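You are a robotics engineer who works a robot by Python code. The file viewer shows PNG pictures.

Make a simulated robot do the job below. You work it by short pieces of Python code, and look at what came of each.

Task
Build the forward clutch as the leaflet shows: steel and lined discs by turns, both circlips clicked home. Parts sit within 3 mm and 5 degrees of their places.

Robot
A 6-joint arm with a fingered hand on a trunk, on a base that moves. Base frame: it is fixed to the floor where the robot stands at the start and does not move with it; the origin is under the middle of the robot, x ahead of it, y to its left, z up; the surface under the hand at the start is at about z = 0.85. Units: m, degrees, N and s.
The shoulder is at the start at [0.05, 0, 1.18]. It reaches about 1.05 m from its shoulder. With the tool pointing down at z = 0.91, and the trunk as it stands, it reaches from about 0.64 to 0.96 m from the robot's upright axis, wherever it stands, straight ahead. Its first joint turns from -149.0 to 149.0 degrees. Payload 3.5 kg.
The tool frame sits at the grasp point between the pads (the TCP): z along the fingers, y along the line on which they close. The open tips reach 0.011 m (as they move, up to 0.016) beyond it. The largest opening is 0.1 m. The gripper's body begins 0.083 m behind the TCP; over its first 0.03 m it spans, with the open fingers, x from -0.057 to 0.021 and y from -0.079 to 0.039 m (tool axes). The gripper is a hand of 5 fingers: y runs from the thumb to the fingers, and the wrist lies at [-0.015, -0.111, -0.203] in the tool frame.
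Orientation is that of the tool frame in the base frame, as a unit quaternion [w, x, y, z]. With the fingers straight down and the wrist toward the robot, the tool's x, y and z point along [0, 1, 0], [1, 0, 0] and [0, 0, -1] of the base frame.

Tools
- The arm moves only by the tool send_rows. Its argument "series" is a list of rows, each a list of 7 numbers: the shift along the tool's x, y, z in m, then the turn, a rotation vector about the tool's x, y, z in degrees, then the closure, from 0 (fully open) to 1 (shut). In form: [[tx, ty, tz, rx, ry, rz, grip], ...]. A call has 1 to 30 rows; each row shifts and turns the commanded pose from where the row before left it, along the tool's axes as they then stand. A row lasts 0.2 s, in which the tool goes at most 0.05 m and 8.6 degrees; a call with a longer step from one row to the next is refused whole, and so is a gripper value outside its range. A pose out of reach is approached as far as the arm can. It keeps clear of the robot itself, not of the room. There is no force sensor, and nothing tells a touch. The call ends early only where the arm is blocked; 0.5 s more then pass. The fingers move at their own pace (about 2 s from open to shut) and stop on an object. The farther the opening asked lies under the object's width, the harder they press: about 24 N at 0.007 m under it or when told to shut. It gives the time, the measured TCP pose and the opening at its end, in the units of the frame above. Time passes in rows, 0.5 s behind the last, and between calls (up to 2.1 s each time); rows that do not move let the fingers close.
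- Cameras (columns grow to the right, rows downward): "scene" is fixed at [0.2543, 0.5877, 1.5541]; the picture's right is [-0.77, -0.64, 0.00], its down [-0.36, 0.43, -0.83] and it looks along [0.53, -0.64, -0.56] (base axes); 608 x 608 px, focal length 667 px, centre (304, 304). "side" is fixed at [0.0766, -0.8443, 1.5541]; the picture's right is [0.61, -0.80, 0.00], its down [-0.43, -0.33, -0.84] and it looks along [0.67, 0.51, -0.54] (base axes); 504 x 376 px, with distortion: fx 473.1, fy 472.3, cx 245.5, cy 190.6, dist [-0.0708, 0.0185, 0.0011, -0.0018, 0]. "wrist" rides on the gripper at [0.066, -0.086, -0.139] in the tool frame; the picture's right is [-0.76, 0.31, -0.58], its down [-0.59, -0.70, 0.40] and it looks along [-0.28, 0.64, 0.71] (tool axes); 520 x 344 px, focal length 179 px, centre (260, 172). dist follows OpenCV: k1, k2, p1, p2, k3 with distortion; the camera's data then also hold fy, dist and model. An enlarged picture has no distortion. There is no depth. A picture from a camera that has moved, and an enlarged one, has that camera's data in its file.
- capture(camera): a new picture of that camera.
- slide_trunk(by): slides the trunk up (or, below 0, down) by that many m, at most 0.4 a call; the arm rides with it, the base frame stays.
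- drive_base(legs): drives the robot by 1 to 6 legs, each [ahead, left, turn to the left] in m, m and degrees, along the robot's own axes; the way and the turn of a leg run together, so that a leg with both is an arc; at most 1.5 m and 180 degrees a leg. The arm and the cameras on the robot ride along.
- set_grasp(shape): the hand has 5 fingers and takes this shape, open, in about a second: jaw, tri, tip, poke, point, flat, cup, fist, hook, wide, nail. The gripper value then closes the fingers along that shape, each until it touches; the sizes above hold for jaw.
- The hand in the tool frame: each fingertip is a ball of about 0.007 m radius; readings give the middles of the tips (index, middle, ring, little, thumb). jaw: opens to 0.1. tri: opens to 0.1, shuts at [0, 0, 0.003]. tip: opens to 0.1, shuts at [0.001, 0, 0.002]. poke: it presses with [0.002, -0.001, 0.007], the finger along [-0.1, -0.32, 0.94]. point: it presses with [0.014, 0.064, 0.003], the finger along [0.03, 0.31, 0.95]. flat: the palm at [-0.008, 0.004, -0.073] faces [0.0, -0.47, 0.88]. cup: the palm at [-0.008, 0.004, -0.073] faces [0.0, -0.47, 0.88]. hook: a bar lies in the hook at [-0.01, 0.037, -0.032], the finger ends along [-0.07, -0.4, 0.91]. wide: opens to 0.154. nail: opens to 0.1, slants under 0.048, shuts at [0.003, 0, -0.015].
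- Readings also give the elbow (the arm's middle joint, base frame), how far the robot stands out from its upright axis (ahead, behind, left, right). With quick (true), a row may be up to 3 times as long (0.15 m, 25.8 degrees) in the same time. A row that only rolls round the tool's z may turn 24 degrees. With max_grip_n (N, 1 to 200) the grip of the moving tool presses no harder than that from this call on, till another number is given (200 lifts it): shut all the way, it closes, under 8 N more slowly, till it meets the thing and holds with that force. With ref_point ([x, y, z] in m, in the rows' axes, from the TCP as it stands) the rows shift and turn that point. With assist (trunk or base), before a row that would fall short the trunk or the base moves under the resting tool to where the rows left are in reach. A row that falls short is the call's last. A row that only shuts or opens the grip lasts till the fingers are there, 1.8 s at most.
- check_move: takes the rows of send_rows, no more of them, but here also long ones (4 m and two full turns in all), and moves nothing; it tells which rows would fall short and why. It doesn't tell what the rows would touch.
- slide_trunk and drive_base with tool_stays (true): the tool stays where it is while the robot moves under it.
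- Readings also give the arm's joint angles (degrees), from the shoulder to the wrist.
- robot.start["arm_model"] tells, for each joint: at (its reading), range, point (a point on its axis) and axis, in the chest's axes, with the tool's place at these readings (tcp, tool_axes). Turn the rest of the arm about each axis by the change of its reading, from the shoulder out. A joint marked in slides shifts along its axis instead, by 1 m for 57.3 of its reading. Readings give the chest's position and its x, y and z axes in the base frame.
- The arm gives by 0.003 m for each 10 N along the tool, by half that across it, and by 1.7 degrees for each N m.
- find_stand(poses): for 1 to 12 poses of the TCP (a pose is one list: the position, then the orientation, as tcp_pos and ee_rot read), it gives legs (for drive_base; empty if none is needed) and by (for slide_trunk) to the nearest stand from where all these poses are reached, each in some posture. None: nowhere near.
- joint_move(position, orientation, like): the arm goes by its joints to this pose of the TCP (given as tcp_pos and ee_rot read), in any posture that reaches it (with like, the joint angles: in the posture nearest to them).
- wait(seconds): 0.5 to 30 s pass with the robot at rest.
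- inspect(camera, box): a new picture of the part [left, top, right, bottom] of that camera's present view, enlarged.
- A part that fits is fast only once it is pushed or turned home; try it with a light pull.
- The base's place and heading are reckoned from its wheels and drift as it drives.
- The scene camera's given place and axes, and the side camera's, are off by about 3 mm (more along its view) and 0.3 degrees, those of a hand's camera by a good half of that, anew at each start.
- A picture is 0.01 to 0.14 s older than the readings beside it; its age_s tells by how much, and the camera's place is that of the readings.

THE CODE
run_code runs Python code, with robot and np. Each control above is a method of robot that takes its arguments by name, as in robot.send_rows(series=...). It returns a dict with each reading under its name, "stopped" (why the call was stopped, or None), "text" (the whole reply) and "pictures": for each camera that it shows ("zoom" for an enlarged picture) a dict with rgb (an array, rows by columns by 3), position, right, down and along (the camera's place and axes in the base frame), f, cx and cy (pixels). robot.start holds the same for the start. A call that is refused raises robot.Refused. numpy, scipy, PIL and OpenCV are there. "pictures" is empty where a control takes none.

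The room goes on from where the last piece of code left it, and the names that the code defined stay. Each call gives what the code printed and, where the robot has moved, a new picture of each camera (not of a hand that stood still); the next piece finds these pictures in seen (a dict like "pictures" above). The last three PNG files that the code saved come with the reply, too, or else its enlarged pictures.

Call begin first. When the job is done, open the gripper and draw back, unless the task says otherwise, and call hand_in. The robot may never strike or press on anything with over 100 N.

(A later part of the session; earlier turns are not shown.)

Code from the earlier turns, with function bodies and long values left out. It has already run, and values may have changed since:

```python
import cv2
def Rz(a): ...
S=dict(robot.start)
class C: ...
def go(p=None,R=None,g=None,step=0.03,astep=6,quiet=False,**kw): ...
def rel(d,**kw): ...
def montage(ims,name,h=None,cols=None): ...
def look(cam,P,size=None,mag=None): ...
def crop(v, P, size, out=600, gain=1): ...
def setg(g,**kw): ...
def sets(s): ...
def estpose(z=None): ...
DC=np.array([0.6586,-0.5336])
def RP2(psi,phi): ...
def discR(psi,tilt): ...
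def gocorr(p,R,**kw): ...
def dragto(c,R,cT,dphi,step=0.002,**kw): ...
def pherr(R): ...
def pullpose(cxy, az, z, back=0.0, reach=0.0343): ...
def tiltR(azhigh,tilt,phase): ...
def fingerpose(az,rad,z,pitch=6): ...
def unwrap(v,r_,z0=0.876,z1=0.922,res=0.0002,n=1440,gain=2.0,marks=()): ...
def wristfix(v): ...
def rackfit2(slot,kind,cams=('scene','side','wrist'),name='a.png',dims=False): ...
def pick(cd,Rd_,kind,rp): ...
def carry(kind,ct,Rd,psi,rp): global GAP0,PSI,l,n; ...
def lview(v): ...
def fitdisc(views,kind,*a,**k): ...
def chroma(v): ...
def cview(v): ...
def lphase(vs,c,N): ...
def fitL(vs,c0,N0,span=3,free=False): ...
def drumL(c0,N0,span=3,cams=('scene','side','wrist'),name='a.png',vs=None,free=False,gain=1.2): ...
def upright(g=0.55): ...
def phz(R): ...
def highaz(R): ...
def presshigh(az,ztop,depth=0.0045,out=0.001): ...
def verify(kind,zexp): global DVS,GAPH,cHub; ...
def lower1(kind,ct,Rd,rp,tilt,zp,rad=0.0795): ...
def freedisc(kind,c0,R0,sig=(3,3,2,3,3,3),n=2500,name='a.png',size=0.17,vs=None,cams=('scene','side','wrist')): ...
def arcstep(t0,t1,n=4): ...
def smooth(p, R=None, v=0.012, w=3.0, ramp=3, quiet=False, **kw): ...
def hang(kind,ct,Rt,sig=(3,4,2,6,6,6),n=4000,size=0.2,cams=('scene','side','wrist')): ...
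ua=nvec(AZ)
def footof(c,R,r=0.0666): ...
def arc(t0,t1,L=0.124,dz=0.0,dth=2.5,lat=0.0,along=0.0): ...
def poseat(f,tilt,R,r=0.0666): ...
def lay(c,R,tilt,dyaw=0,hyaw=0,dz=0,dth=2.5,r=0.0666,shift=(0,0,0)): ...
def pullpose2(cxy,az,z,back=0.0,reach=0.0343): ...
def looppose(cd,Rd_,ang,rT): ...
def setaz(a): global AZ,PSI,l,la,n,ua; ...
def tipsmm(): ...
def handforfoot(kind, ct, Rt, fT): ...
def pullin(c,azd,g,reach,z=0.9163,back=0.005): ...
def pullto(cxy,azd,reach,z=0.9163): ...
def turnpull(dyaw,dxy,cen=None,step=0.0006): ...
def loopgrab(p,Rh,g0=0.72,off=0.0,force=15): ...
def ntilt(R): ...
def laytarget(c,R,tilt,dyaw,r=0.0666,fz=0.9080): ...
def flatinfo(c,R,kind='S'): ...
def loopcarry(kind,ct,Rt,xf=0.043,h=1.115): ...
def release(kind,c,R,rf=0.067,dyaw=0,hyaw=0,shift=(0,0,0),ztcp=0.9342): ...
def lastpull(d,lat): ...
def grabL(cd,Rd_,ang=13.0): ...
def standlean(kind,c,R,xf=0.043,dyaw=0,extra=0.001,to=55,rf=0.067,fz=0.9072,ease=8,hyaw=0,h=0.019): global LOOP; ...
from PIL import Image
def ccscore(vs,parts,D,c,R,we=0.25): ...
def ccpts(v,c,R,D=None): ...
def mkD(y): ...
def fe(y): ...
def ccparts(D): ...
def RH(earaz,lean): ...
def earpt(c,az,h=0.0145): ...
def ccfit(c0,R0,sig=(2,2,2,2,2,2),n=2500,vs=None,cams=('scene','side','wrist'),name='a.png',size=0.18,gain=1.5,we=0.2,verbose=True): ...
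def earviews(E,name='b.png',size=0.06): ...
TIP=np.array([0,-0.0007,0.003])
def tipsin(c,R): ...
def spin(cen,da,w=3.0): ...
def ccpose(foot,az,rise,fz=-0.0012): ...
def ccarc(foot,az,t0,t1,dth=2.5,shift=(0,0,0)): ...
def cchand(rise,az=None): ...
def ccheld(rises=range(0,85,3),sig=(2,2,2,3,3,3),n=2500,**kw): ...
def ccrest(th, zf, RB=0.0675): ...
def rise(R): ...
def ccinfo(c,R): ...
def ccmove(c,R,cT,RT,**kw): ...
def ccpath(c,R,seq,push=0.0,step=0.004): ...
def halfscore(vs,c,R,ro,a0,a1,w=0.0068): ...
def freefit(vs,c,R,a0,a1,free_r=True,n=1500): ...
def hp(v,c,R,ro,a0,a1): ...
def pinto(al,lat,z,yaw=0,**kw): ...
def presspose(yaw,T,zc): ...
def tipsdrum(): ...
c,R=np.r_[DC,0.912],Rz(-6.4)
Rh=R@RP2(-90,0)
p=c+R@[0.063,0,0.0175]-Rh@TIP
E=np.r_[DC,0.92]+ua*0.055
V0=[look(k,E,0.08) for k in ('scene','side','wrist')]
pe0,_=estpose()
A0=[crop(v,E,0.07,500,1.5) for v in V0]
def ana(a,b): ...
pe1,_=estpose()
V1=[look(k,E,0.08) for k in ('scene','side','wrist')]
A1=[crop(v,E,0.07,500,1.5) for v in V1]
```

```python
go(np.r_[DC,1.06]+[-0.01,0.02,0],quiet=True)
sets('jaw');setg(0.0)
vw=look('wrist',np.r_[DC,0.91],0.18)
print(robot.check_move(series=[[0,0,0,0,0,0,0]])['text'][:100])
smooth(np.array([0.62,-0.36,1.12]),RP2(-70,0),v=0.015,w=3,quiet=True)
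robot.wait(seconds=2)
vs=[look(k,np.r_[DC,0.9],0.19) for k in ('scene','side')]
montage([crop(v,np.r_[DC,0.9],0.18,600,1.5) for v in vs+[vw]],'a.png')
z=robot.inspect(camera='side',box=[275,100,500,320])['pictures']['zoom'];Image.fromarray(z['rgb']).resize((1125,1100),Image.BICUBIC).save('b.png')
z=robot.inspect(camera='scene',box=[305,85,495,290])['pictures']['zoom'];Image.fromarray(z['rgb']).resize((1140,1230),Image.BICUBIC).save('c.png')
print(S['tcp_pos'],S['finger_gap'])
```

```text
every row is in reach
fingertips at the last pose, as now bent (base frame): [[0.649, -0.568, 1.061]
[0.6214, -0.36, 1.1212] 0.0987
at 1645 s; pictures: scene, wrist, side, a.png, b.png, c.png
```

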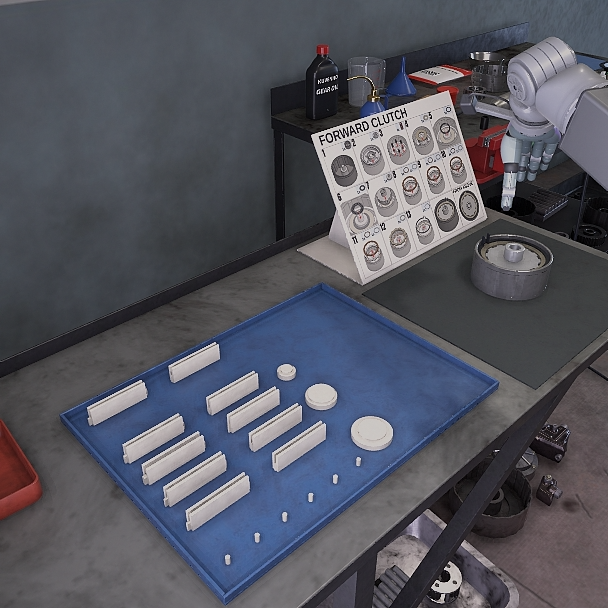

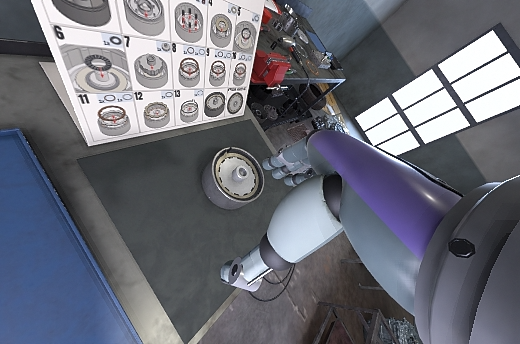

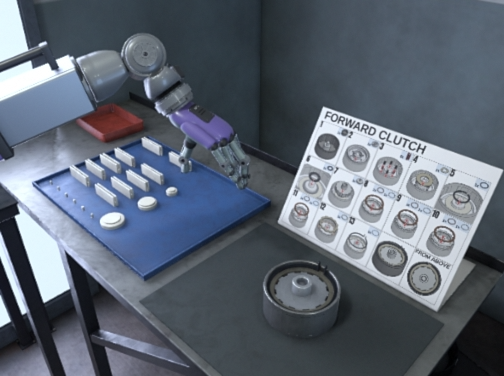

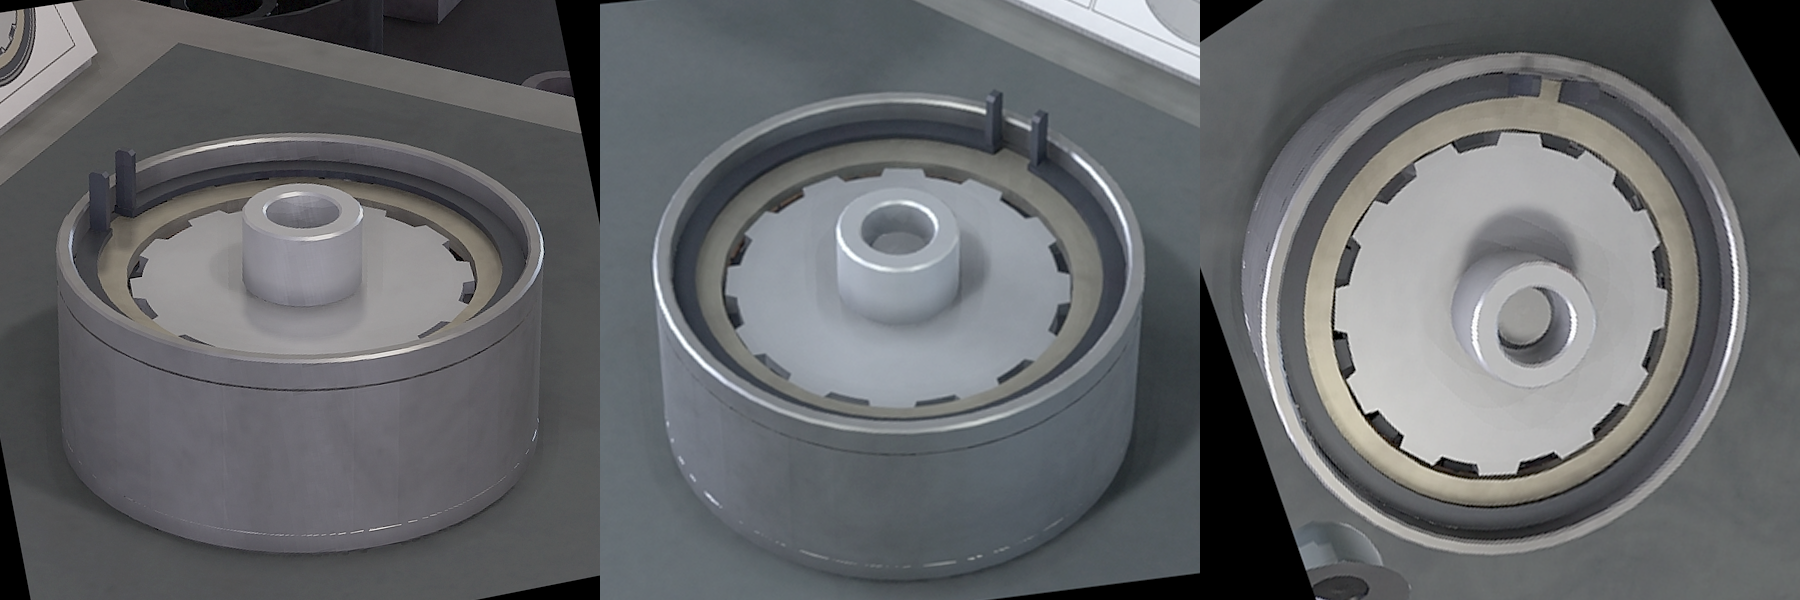

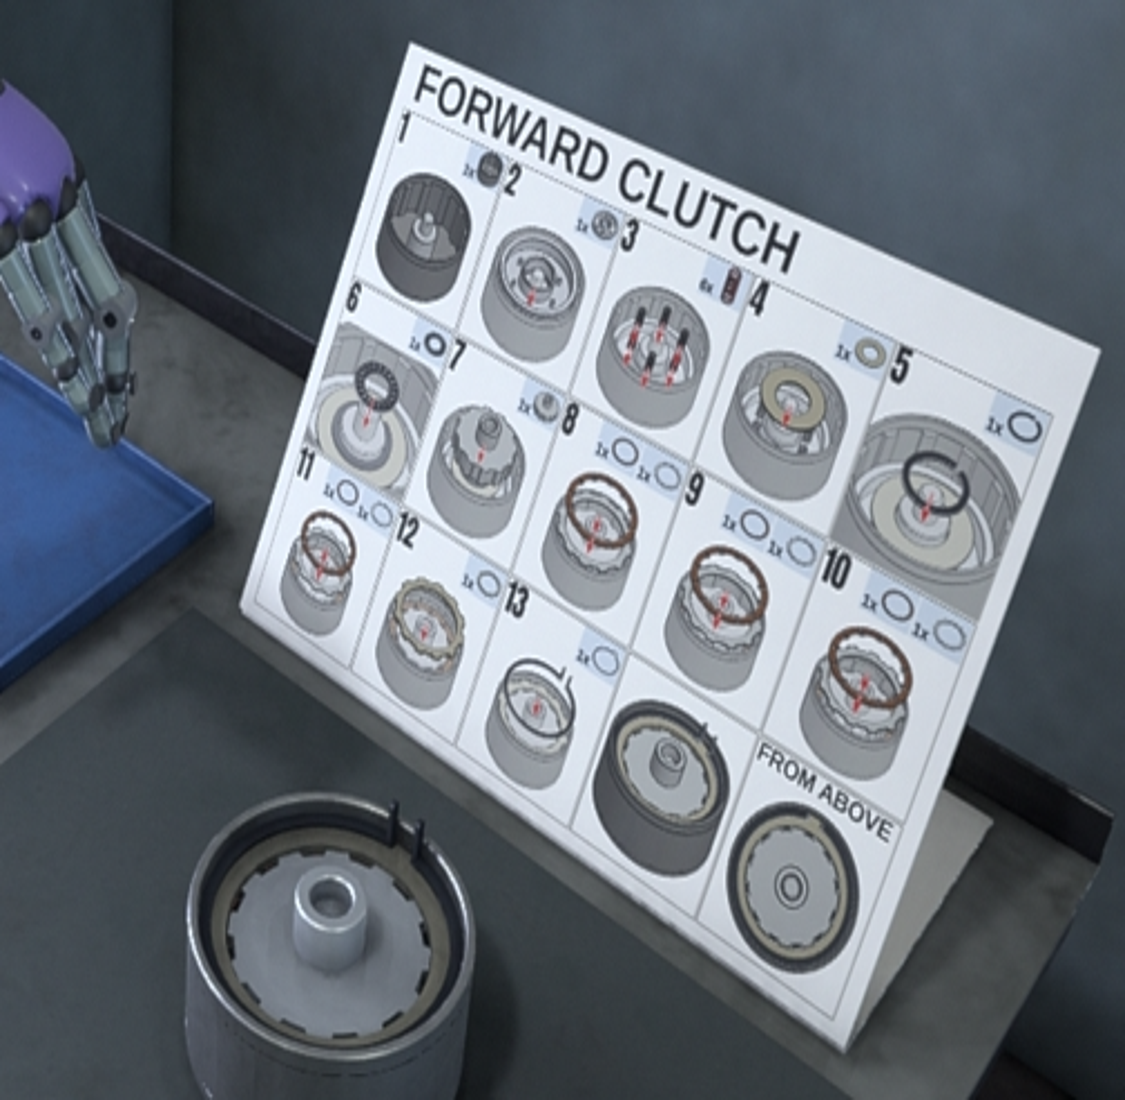

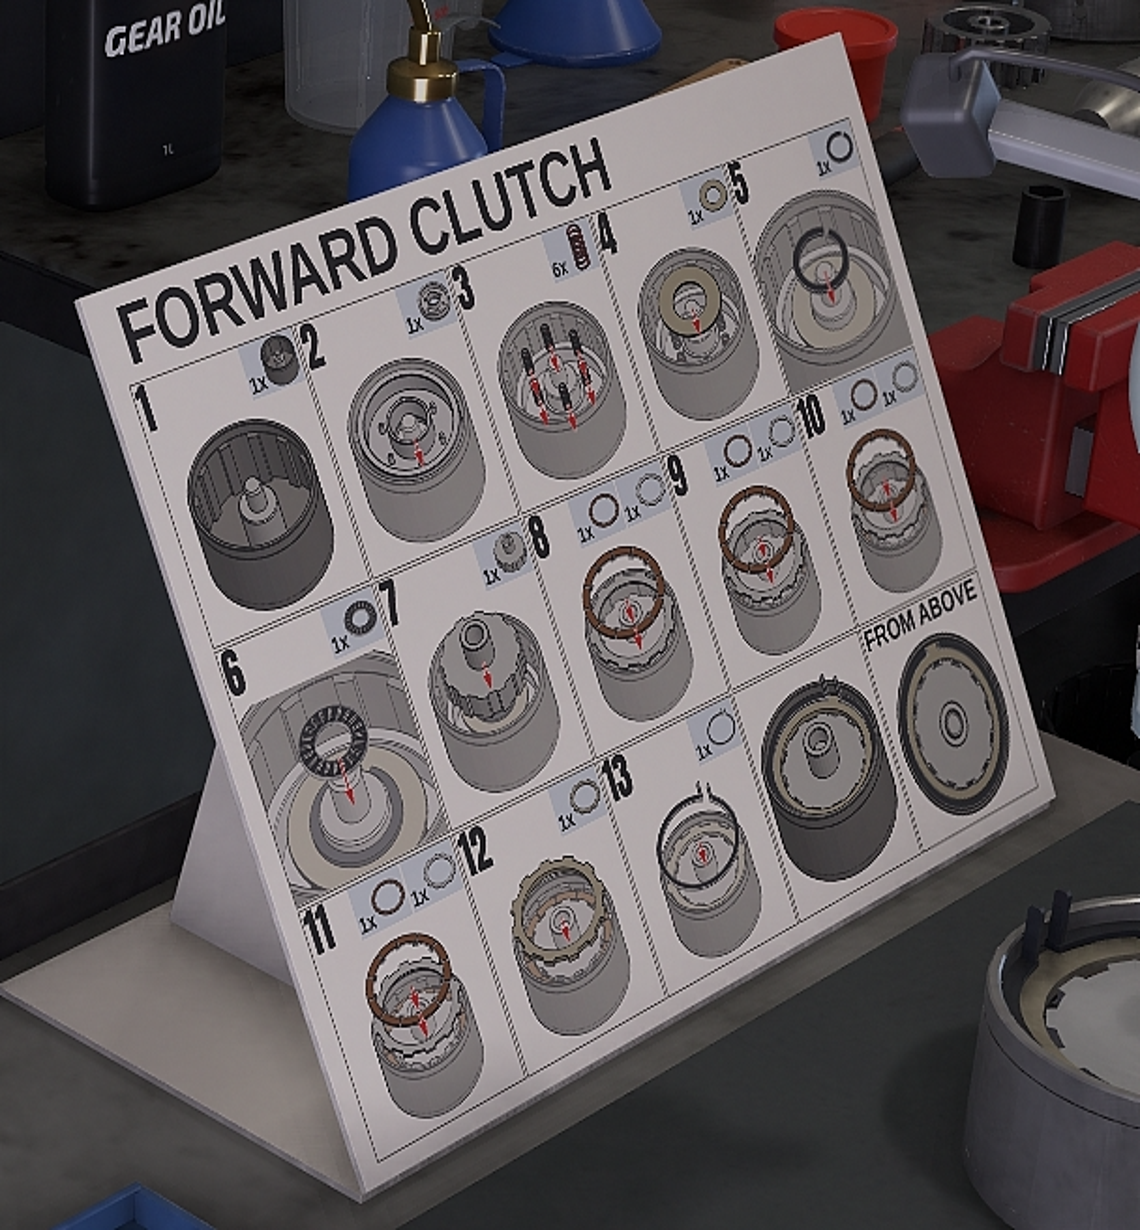

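```python
ims=[]
for k in ('scene','side'):
    a=robot.start['pictures'][k];b=robot.capture(camera=k)['pictures'][k]
    ims.append(ana(a,b))
montage(ims,'a.png',h=800)
c1,R1=ccfit(np.r_[DC,0.912],Rz(-6.4),sig=(0.7,0.7,1.2,1,1,1.5),name='b.png')
```

```text
cc [ 0.6588 -0.533   0.9118] ear az -7.0 rise -0.3 roll -0.2 x [ 0.1  0.6 -0.2 -0.2  0.3 -0.6] score [0.257 0.257 0.257] off drum [0.2 0.6]
at 1645 s; pictures: a.png, b.png
```

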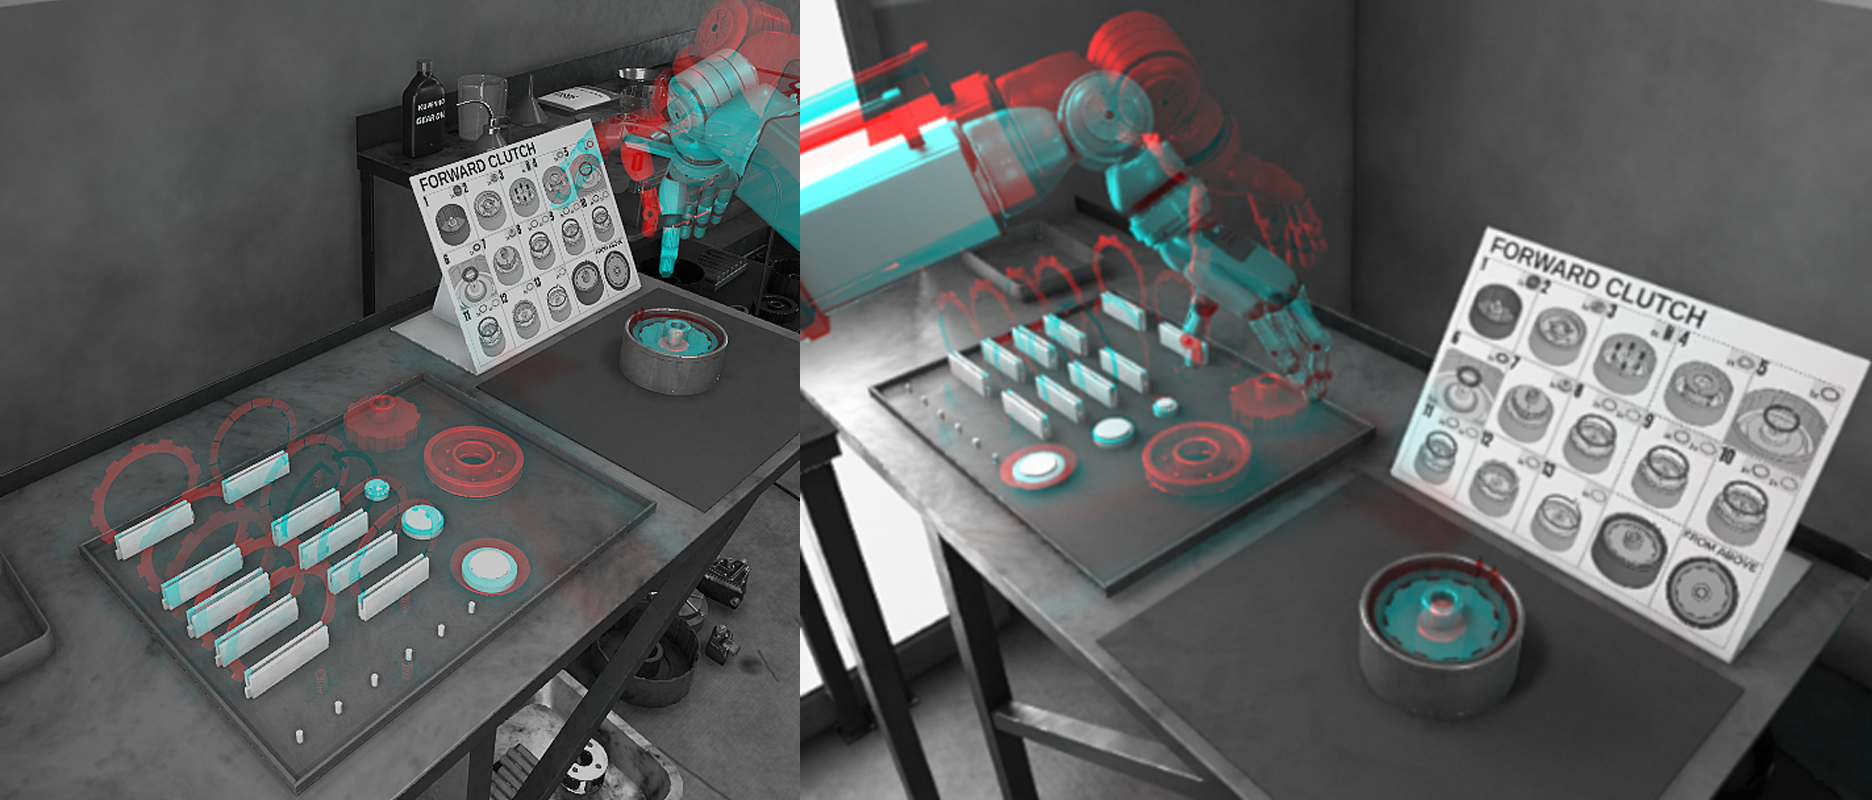

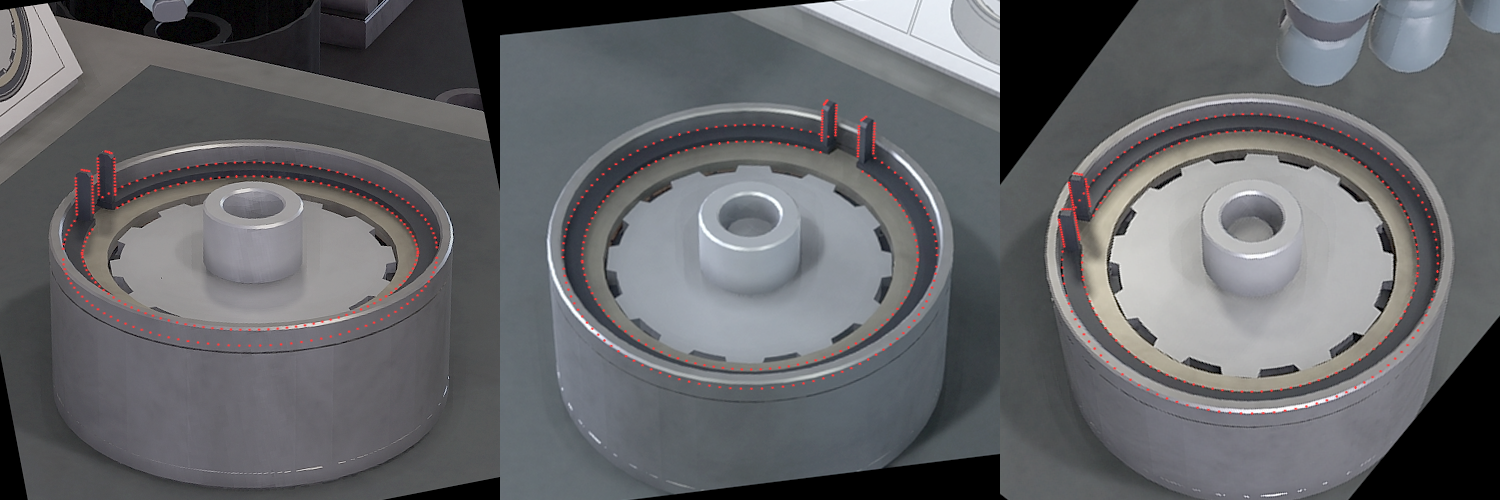

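Request:
hand_in()

```text
Handed in.
```

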